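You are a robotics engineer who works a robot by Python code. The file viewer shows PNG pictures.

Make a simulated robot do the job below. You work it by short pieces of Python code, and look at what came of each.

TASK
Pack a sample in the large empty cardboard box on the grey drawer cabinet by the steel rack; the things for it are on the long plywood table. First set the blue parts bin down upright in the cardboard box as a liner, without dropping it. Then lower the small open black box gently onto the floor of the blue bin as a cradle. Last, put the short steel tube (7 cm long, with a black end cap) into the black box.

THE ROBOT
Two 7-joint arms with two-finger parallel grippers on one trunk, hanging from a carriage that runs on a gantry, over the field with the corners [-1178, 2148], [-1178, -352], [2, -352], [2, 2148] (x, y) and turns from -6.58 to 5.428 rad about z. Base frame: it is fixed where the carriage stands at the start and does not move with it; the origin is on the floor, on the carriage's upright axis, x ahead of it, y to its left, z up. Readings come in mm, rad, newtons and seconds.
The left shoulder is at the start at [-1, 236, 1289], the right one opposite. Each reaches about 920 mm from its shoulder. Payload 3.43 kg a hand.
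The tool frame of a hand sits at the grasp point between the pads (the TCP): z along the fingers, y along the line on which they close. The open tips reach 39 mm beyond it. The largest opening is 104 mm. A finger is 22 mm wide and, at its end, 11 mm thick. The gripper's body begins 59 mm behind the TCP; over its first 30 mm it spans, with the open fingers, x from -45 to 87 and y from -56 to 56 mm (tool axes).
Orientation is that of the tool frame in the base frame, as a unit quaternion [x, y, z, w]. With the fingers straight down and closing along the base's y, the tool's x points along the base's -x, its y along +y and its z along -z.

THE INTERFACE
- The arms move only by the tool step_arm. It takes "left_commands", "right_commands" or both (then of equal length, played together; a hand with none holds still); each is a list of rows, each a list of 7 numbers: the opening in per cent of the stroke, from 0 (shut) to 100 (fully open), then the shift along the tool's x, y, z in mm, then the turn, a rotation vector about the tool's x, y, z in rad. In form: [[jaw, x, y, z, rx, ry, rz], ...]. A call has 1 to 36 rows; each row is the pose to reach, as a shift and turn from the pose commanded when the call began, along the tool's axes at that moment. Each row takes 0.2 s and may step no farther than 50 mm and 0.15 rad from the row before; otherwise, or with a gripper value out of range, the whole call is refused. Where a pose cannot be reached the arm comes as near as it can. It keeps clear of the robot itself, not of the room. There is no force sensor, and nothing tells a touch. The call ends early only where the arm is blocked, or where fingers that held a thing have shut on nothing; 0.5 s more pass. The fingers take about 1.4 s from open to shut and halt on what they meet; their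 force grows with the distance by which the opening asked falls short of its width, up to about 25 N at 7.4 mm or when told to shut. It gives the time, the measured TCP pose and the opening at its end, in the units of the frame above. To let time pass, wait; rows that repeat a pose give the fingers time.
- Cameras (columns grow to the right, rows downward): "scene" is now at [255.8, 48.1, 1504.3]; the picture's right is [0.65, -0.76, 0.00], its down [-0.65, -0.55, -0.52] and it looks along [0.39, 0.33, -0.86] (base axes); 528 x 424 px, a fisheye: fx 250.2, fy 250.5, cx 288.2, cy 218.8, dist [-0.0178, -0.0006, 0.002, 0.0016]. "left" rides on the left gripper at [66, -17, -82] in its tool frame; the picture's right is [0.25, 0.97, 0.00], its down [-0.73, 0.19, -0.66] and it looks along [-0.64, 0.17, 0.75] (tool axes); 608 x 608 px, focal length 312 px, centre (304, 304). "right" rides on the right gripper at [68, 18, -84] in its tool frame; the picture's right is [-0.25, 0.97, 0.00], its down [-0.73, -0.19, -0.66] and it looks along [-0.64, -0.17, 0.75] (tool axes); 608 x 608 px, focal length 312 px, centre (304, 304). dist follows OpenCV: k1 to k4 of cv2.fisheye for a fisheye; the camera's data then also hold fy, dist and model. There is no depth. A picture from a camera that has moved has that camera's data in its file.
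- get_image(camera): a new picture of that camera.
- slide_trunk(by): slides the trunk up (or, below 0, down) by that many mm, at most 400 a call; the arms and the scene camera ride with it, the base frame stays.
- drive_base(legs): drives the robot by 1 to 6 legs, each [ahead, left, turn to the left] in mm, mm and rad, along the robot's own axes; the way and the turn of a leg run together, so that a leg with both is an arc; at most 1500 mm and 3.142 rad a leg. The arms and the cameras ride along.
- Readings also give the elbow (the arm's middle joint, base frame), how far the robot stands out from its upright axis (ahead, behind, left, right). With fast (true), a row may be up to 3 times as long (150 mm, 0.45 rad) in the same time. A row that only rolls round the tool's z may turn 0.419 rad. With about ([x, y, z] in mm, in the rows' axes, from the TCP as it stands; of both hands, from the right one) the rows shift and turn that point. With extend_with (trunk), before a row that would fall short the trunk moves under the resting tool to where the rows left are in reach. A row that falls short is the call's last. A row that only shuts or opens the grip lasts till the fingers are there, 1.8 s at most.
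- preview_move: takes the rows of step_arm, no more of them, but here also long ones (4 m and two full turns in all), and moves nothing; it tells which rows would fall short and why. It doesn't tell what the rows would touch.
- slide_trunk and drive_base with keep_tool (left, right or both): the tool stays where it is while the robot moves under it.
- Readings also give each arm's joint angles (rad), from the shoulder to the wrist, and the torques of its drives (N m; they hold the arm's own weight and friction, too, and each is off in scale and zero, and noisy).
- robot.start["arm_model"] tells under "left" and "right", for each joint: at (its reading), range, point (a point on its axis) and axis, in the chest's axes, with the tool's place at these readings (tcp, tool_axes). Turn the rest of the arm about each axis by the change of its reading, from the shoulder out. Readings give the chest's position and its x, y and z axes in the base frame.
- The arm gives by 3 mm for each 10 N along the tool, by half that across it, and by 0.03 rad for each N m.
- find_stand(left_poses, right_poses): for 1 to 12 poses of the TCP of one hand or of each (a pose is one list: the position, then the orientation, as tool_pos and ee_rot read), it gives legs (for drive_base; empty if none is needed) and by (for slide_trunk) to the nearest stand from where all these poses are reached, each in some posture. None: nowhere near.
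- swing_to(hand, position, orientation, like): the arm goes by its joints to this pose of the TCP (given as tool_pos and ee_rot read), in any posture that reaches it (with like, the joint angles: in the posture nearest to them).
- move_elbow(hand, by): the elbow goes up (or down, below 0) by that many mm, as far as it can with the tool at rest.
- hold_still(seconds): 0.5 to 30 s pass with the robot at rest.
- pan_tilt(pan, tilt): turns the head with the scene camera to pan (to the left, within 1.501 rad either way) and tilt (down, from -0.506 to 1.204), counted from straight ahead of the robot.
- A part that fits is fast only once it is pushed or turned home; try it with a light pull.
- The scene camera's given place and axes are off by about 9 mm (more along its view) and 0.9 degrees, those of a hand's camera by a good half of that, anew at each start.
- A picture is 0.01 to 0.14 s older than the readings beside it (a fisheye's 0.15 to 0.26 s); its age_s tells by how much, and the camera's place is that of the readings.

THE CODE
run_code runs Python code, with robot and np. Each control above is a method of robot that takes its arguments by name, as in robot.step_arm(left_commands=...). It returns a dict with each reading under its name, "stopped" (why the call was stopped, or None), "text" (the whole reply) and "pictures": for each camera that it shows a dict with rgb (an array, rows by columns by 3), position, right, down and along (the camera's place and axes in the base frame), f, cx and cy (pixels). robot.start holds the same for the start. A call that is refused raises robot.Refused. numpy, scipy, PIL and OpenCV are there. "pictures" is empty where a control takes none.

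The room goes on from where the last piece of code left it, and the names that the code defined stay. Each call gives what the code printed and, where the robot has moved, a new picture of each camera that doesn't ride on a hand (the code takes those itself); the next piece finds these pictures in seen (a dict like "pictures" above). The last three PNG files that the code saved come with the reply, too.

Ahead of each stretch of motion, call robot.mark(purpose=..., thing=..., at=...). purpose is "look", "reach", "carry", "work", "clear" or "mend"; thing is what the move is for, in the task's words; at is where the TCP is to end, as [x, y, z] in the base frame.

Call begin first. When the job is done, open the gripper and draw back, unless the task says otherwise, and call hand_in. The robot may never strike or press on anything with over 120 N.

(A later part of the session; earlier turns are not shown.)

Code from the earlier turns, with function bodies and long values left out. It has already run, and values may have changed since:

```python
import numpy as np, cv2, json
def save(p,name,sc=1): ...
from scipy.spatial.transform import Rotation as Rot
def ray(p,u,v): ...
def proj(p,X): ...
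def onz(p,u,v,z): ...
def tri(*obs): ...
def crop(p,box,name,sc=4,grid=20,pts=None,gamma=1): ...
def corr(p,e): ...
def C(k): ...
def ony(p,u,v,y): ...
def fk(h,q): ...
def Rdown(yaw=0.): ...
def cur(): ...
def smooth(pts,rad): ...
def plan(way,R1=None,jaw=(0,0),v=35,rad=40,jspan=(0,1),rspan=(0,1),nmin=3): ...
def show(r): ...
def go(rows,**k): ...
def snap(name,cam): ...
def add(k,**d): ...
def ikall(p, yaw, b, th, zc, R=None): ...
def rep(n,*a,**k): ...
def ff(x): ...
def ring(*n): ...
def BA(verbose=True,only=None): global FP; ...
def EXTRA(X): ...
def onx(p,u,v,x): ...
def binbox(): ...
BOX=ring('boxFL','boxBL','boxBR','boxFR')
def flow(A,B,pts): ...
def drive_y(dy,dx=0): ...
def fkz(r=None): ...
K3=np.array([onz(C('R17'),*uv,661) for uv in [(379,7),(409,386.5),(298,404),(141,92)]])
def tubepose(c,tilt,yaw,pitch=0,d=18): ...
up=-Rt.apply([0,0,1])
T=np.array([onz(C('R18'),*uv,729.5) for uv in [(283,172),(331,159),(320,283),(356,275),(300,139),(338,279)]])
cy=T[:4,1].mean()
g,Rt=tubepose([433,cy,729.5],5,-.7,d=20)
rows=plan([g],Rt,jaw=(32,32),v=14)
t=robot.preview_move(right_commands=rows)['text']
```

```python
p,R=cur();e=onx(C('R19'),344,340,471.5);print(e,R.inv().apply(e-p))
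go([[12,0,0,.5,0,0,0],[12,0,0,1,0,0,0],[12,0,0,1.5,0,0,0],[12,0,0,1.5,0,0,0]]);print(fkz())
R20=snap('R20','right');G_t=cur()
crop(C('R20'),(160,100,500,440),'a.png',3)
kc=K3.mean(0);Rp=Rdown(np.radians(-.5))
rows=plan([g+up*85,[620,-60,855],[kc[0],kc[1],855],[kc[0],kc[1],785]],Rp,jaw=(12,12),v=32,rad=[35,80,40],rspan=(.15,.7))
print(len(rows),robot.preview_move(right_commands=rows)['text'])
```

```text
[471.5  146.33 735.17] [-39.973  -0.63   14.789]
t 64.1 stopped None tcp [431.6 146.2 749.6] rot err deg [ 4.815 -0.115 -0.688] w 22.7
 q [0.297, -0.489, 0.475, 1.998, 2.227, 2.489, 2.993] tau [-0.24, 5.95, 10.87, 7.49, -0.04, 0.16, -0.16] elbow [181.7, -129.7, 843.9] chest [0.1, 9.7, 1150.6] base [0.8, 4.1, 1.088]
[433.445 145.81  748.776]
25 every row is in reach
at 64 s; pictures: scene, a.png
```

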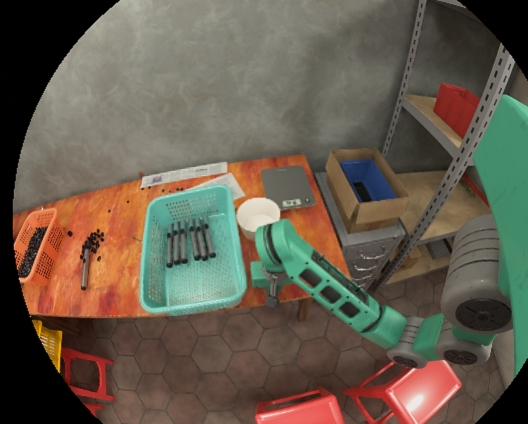

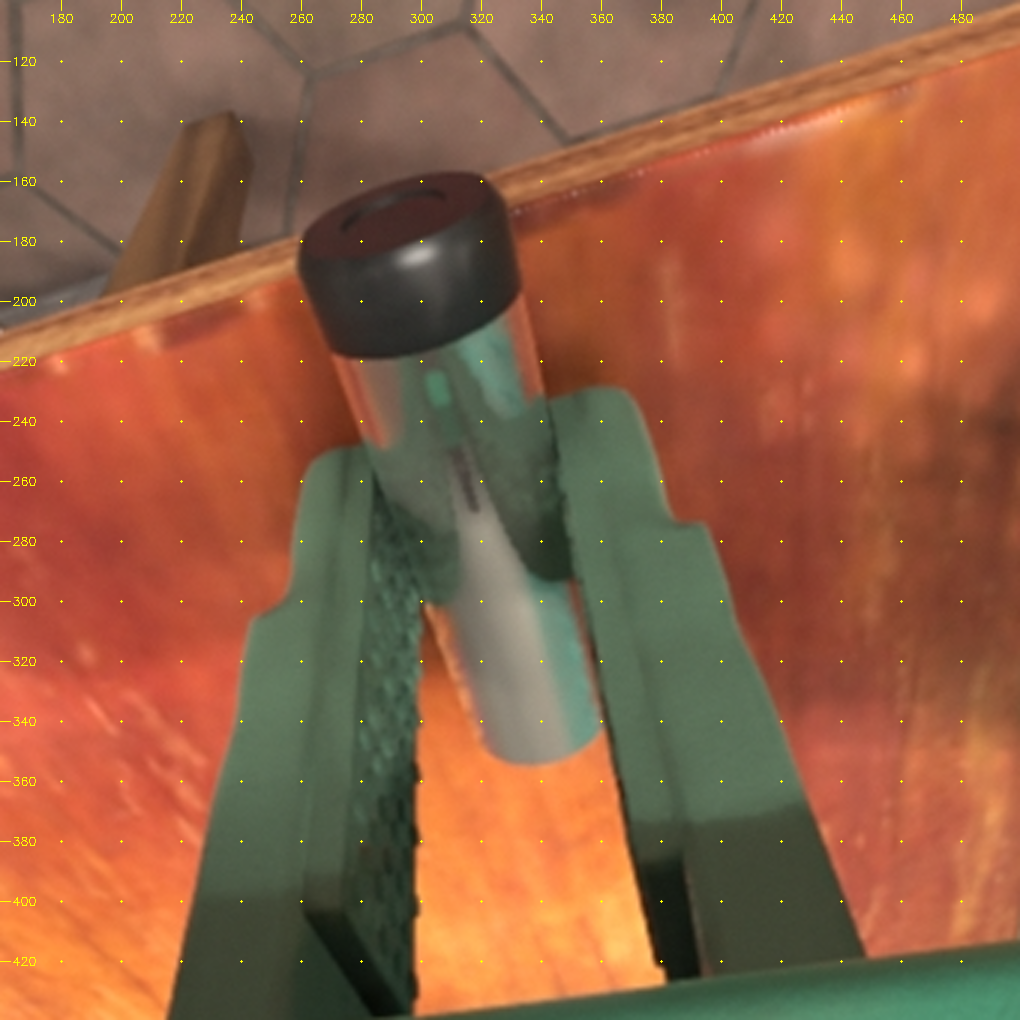

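```python
rows=plan([g+up*85,[620,-60,857],[788,-279.5,857],[788,-279.5,715]],Rp,jaw=(12,12),v=31,rad=[35,80,45],rspan=(.14,.65))
t=robot.preview_move(right_commands=rows)['text'];print(len(rows),t)
if t.startswith('every'):
    robot.mark(purpose='carry',thing='short steel tube',at=[788,-279.5,663])
    go(rows);print(fkz())
    R21=snap('R21','right')
    crop(C('R21'),(160,0,500,400),'a.png',3,gamma=.6,pts=[list(K3)+[K3[0]]])
```

```text
28 every row is in reach
t 70.2 stopped None tcp [ 791.2 -278.7  710.5] rot err deg [ 0.115  0.    -0.229] w 22.7
 q [1.388, 0.531, 0.368, 0.733, 2.48, 2.004, 2.185] tau [-0.22, 22.47, 17.73, 9.61, -0.05, 0.12, -0.11] elbow [429.8, -168.1, 937.7] chest [0.0, 9.7, 1150.6] base [0.8, 4.1, 1.088]
[ 791.664 -277.878  711.079]
at 70 s; pictures: scene, a.png
```

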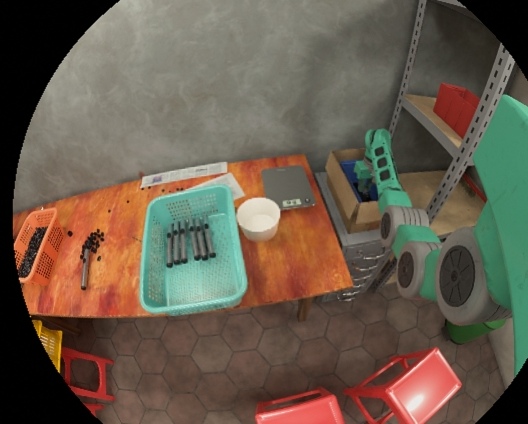

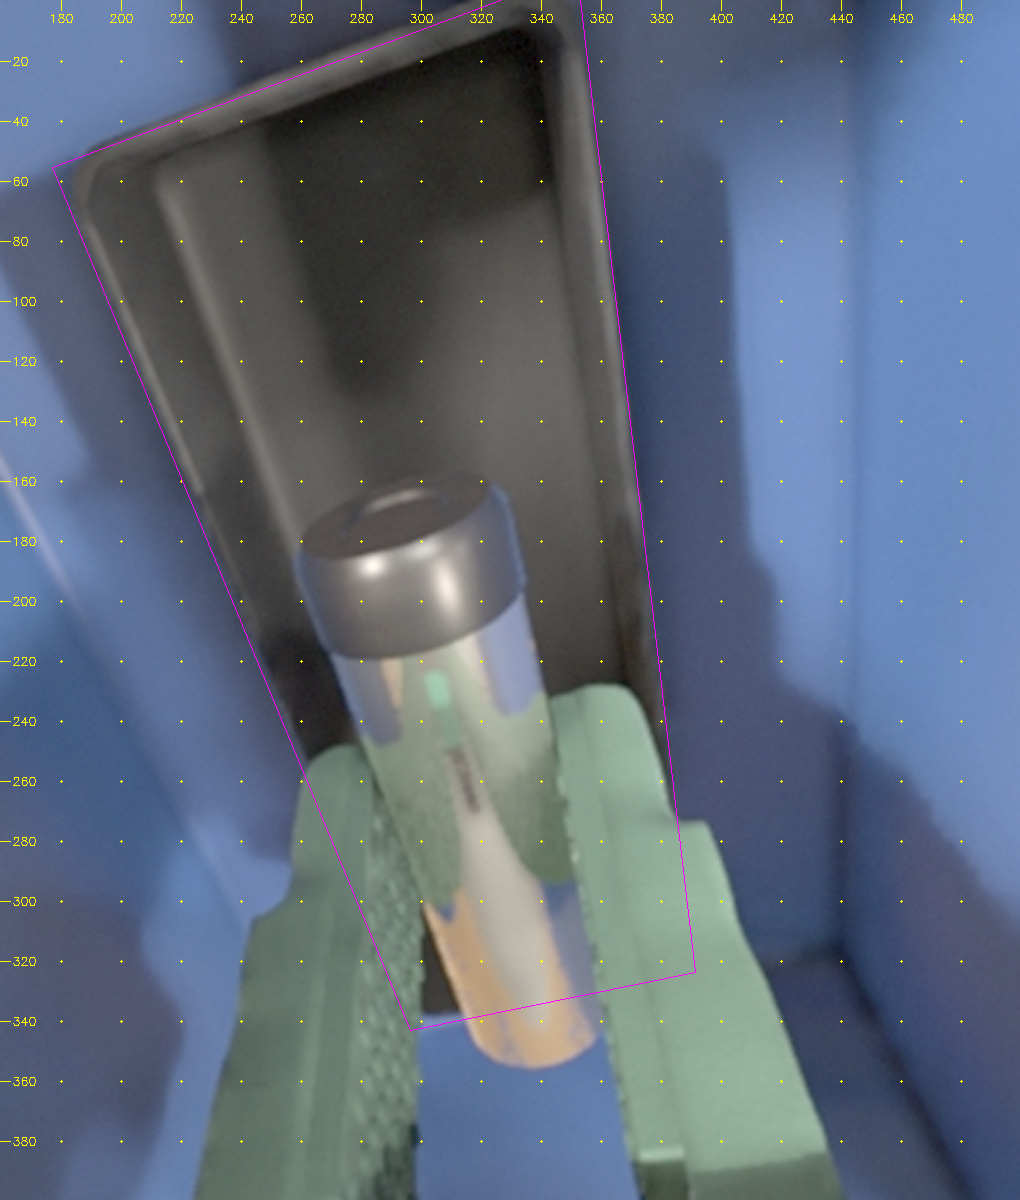

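```python
W=np.array([onz(C('R21'),*uv,660) for uv in [(190,80),(256,240),(357,40),(380,240)]]);print(W)
yc=W[:,1].mean();print(yc)
p,R=cur()
rows=plan([[790,yc,690],[790,yc,665]],Rp,jaw=(12,12),v=12,rad=10)
for z in (663,661.5,660): rows.append([12]+[float(v) for v in R.inv().apply(np.array([790,yc,z])-p)]+rows[-1][4:])
go(rows);print(fkz())
R22=snap('R22','right')
print(flow(R21,R22,[(295,168),(300,215),(338,352)]))
crop(C('R22'),(120,0,500,440),'a.png',2.5,gamma=.6)
```

```text
[[ 721.283 -308.759  660.   ]
 [ 788.033 -309.512  660.   ]
 [ 726.317 -249.485  660.   ]
 [ 804.514 -250.416  660.   ]]
-279.5427984443976
t 72.5 stopped None tcp [ 791.1 -280.5  662.9] rot err deg [ 0.229  0.    -0.229] w 22.7
 q [1.389, 0.588, 0.255, 0.67, 2.567, 1.831, 2.269] tau [-0.59, 21.76, 16.15, 7.6, -0.05, -0.23, 0.03] elbow [431.6, -169.2, 933.8] chest [0.2, 9.6, 1150.6] base [0.8, 4.1, 1.088]
[ 791.622 -278.568  663.062]
[(0, 0, 0.98), (0, 0, 0.98), (0, 0, 0.95)]
at 73 s; pictures: scene, a.png
```

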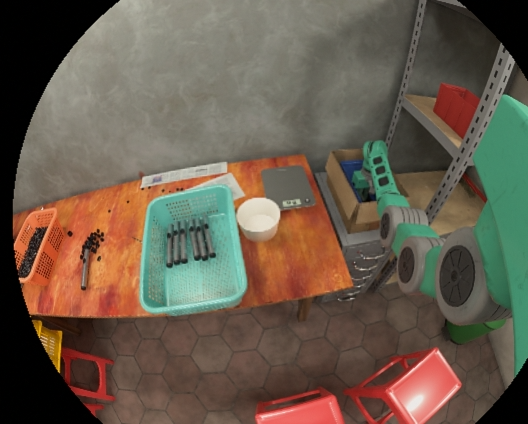

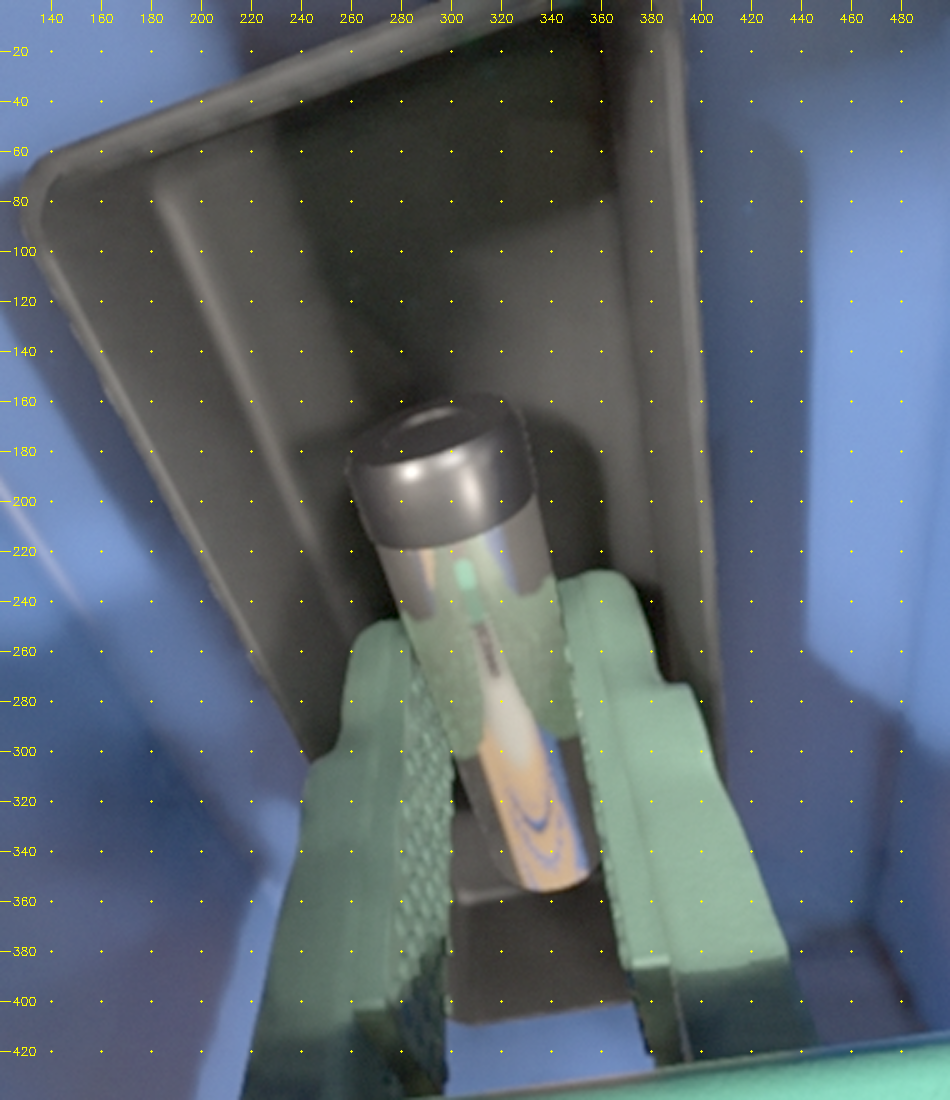

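```python
robot.mark(purpose='clear',thing='short steel tube',at=[640,-130,900])
go([[26,0,0,-.5,0,0,0],[26,0,0,-1.5,0,0,0],[26,0,0,-2,0,0,0]])
R23=snap('R23','right')
crop(C('R23'),(120,0,500,440),'a.png',2.5,gamma=.6)
```

```text
t 73.8 stopped None tcp [ 790.4 -279.2  662.2] rot err deg [ 0.229 -0.115 -0.229] w 26.9
 q [1.388, 0.583, 0.258, 0.675, 2.566, 1.834, 2.269] tau [0.34, 24.5, 17.5, 8.59, -0.03, 0.17, -0.13] elbow [428.8, -169.2, 936.8] chest [0.1, 9.7, 1150.5] base [0.8, 4.1, 1.088]
at 74 s; pictures: scene, a.png
```

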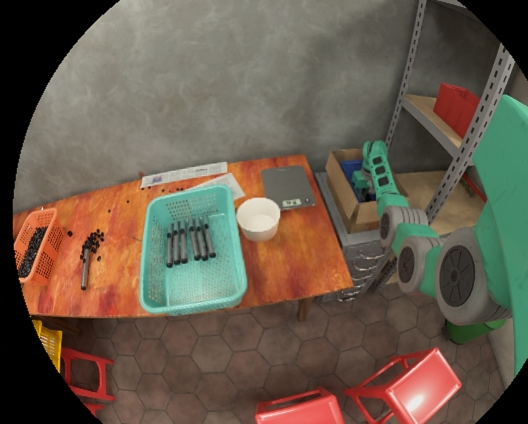

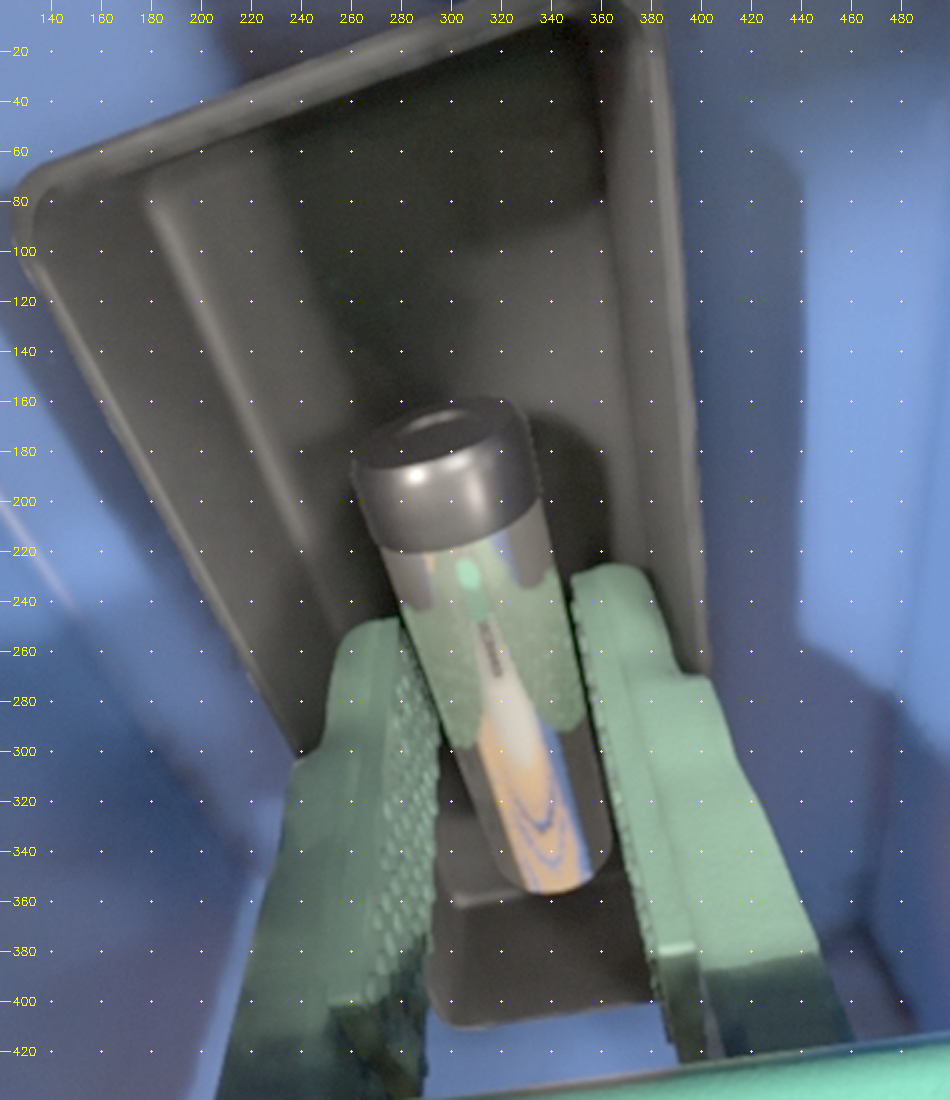

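```python
p,R=cur()
rows=plan([[p[0],p[1]-.3,900],[690,-240,935]],None,jaw=(26,100),v=22,rad=55,jspan=(.45,.95))
t=robot.preview_move(right_commands=rows)['text'];print(len(rows),t)
if t.startswith('every'):
    robot.mark(purpose='clear',thing='short steel tube',at=[690,-240,935])
    go(rows)
    R24=snap('R24','right');S24=snap('S24','scene')
    crop(C('R24'),(80,0,520,400),'a.png',2.5,gamma=.7,grid=100,pts=[BOX])
    save(S24,'b.png',2.2)
```

```text
19 every row is in reach
t 78.1 stopped None tcp [ 690.6 -238.9  935.4] rot err deg [ 0.115  0.115 -0.344] w 103.5
 q [1.37, -0.091, 1.552, 0.583, 1.902, 2.803, 1.627] tau [-0.65, 17.3, 18.32, 8.36, -0.06, 0.09, -0.12] elbow [352.1, -141.2, 1010.9] chest [-0.5, 8.7, 1154.6] base [0.8, 4.1, 1.09]
at 78 s; pictures: scene, a.png, b.png
```

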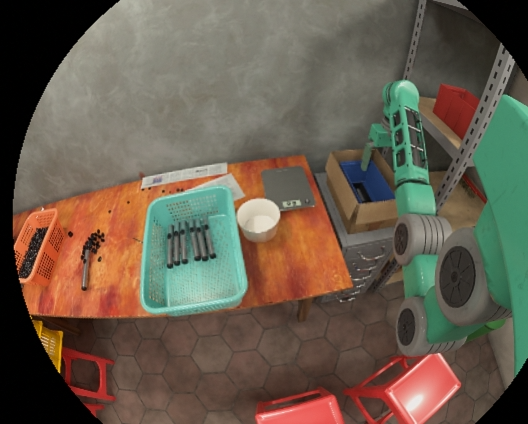

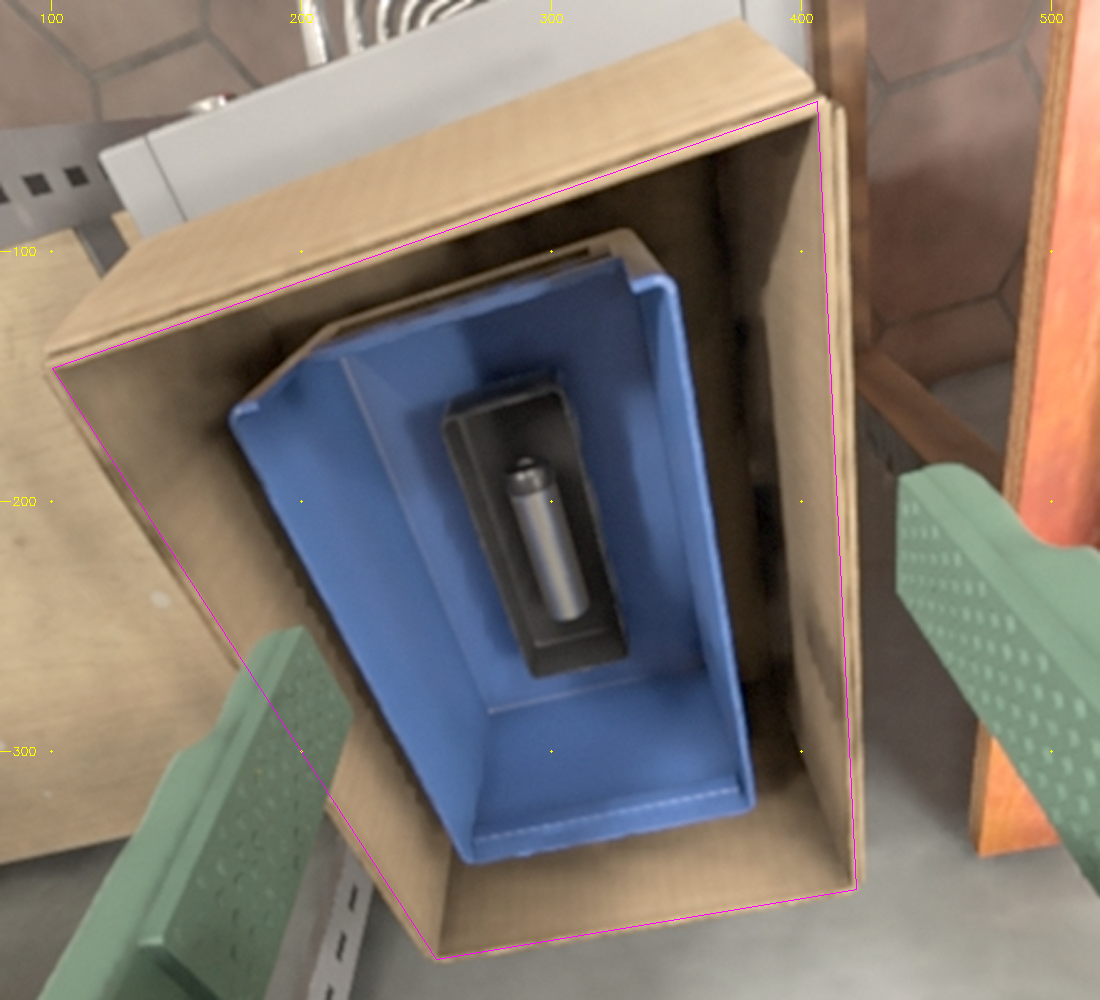

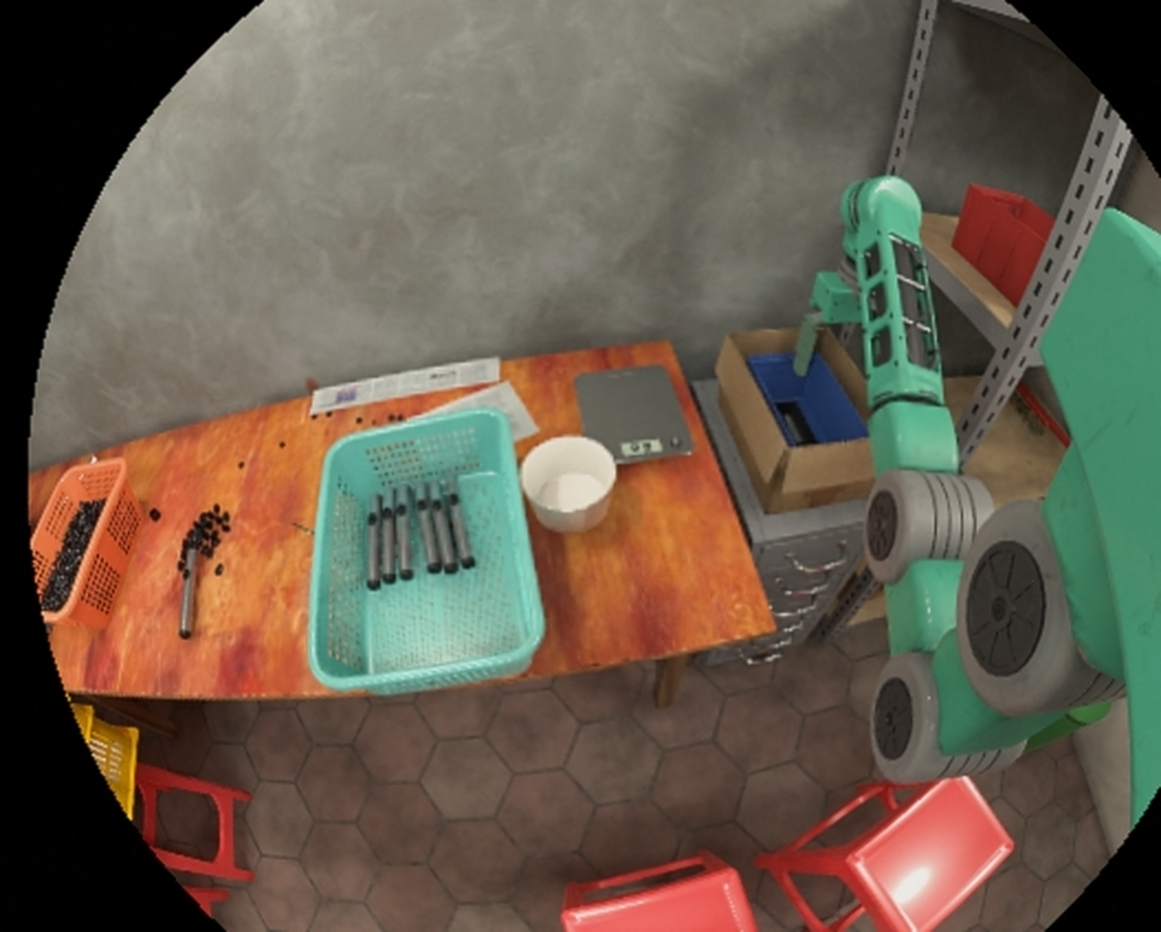

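Request:
hand_in()

```text
Handed in.
```

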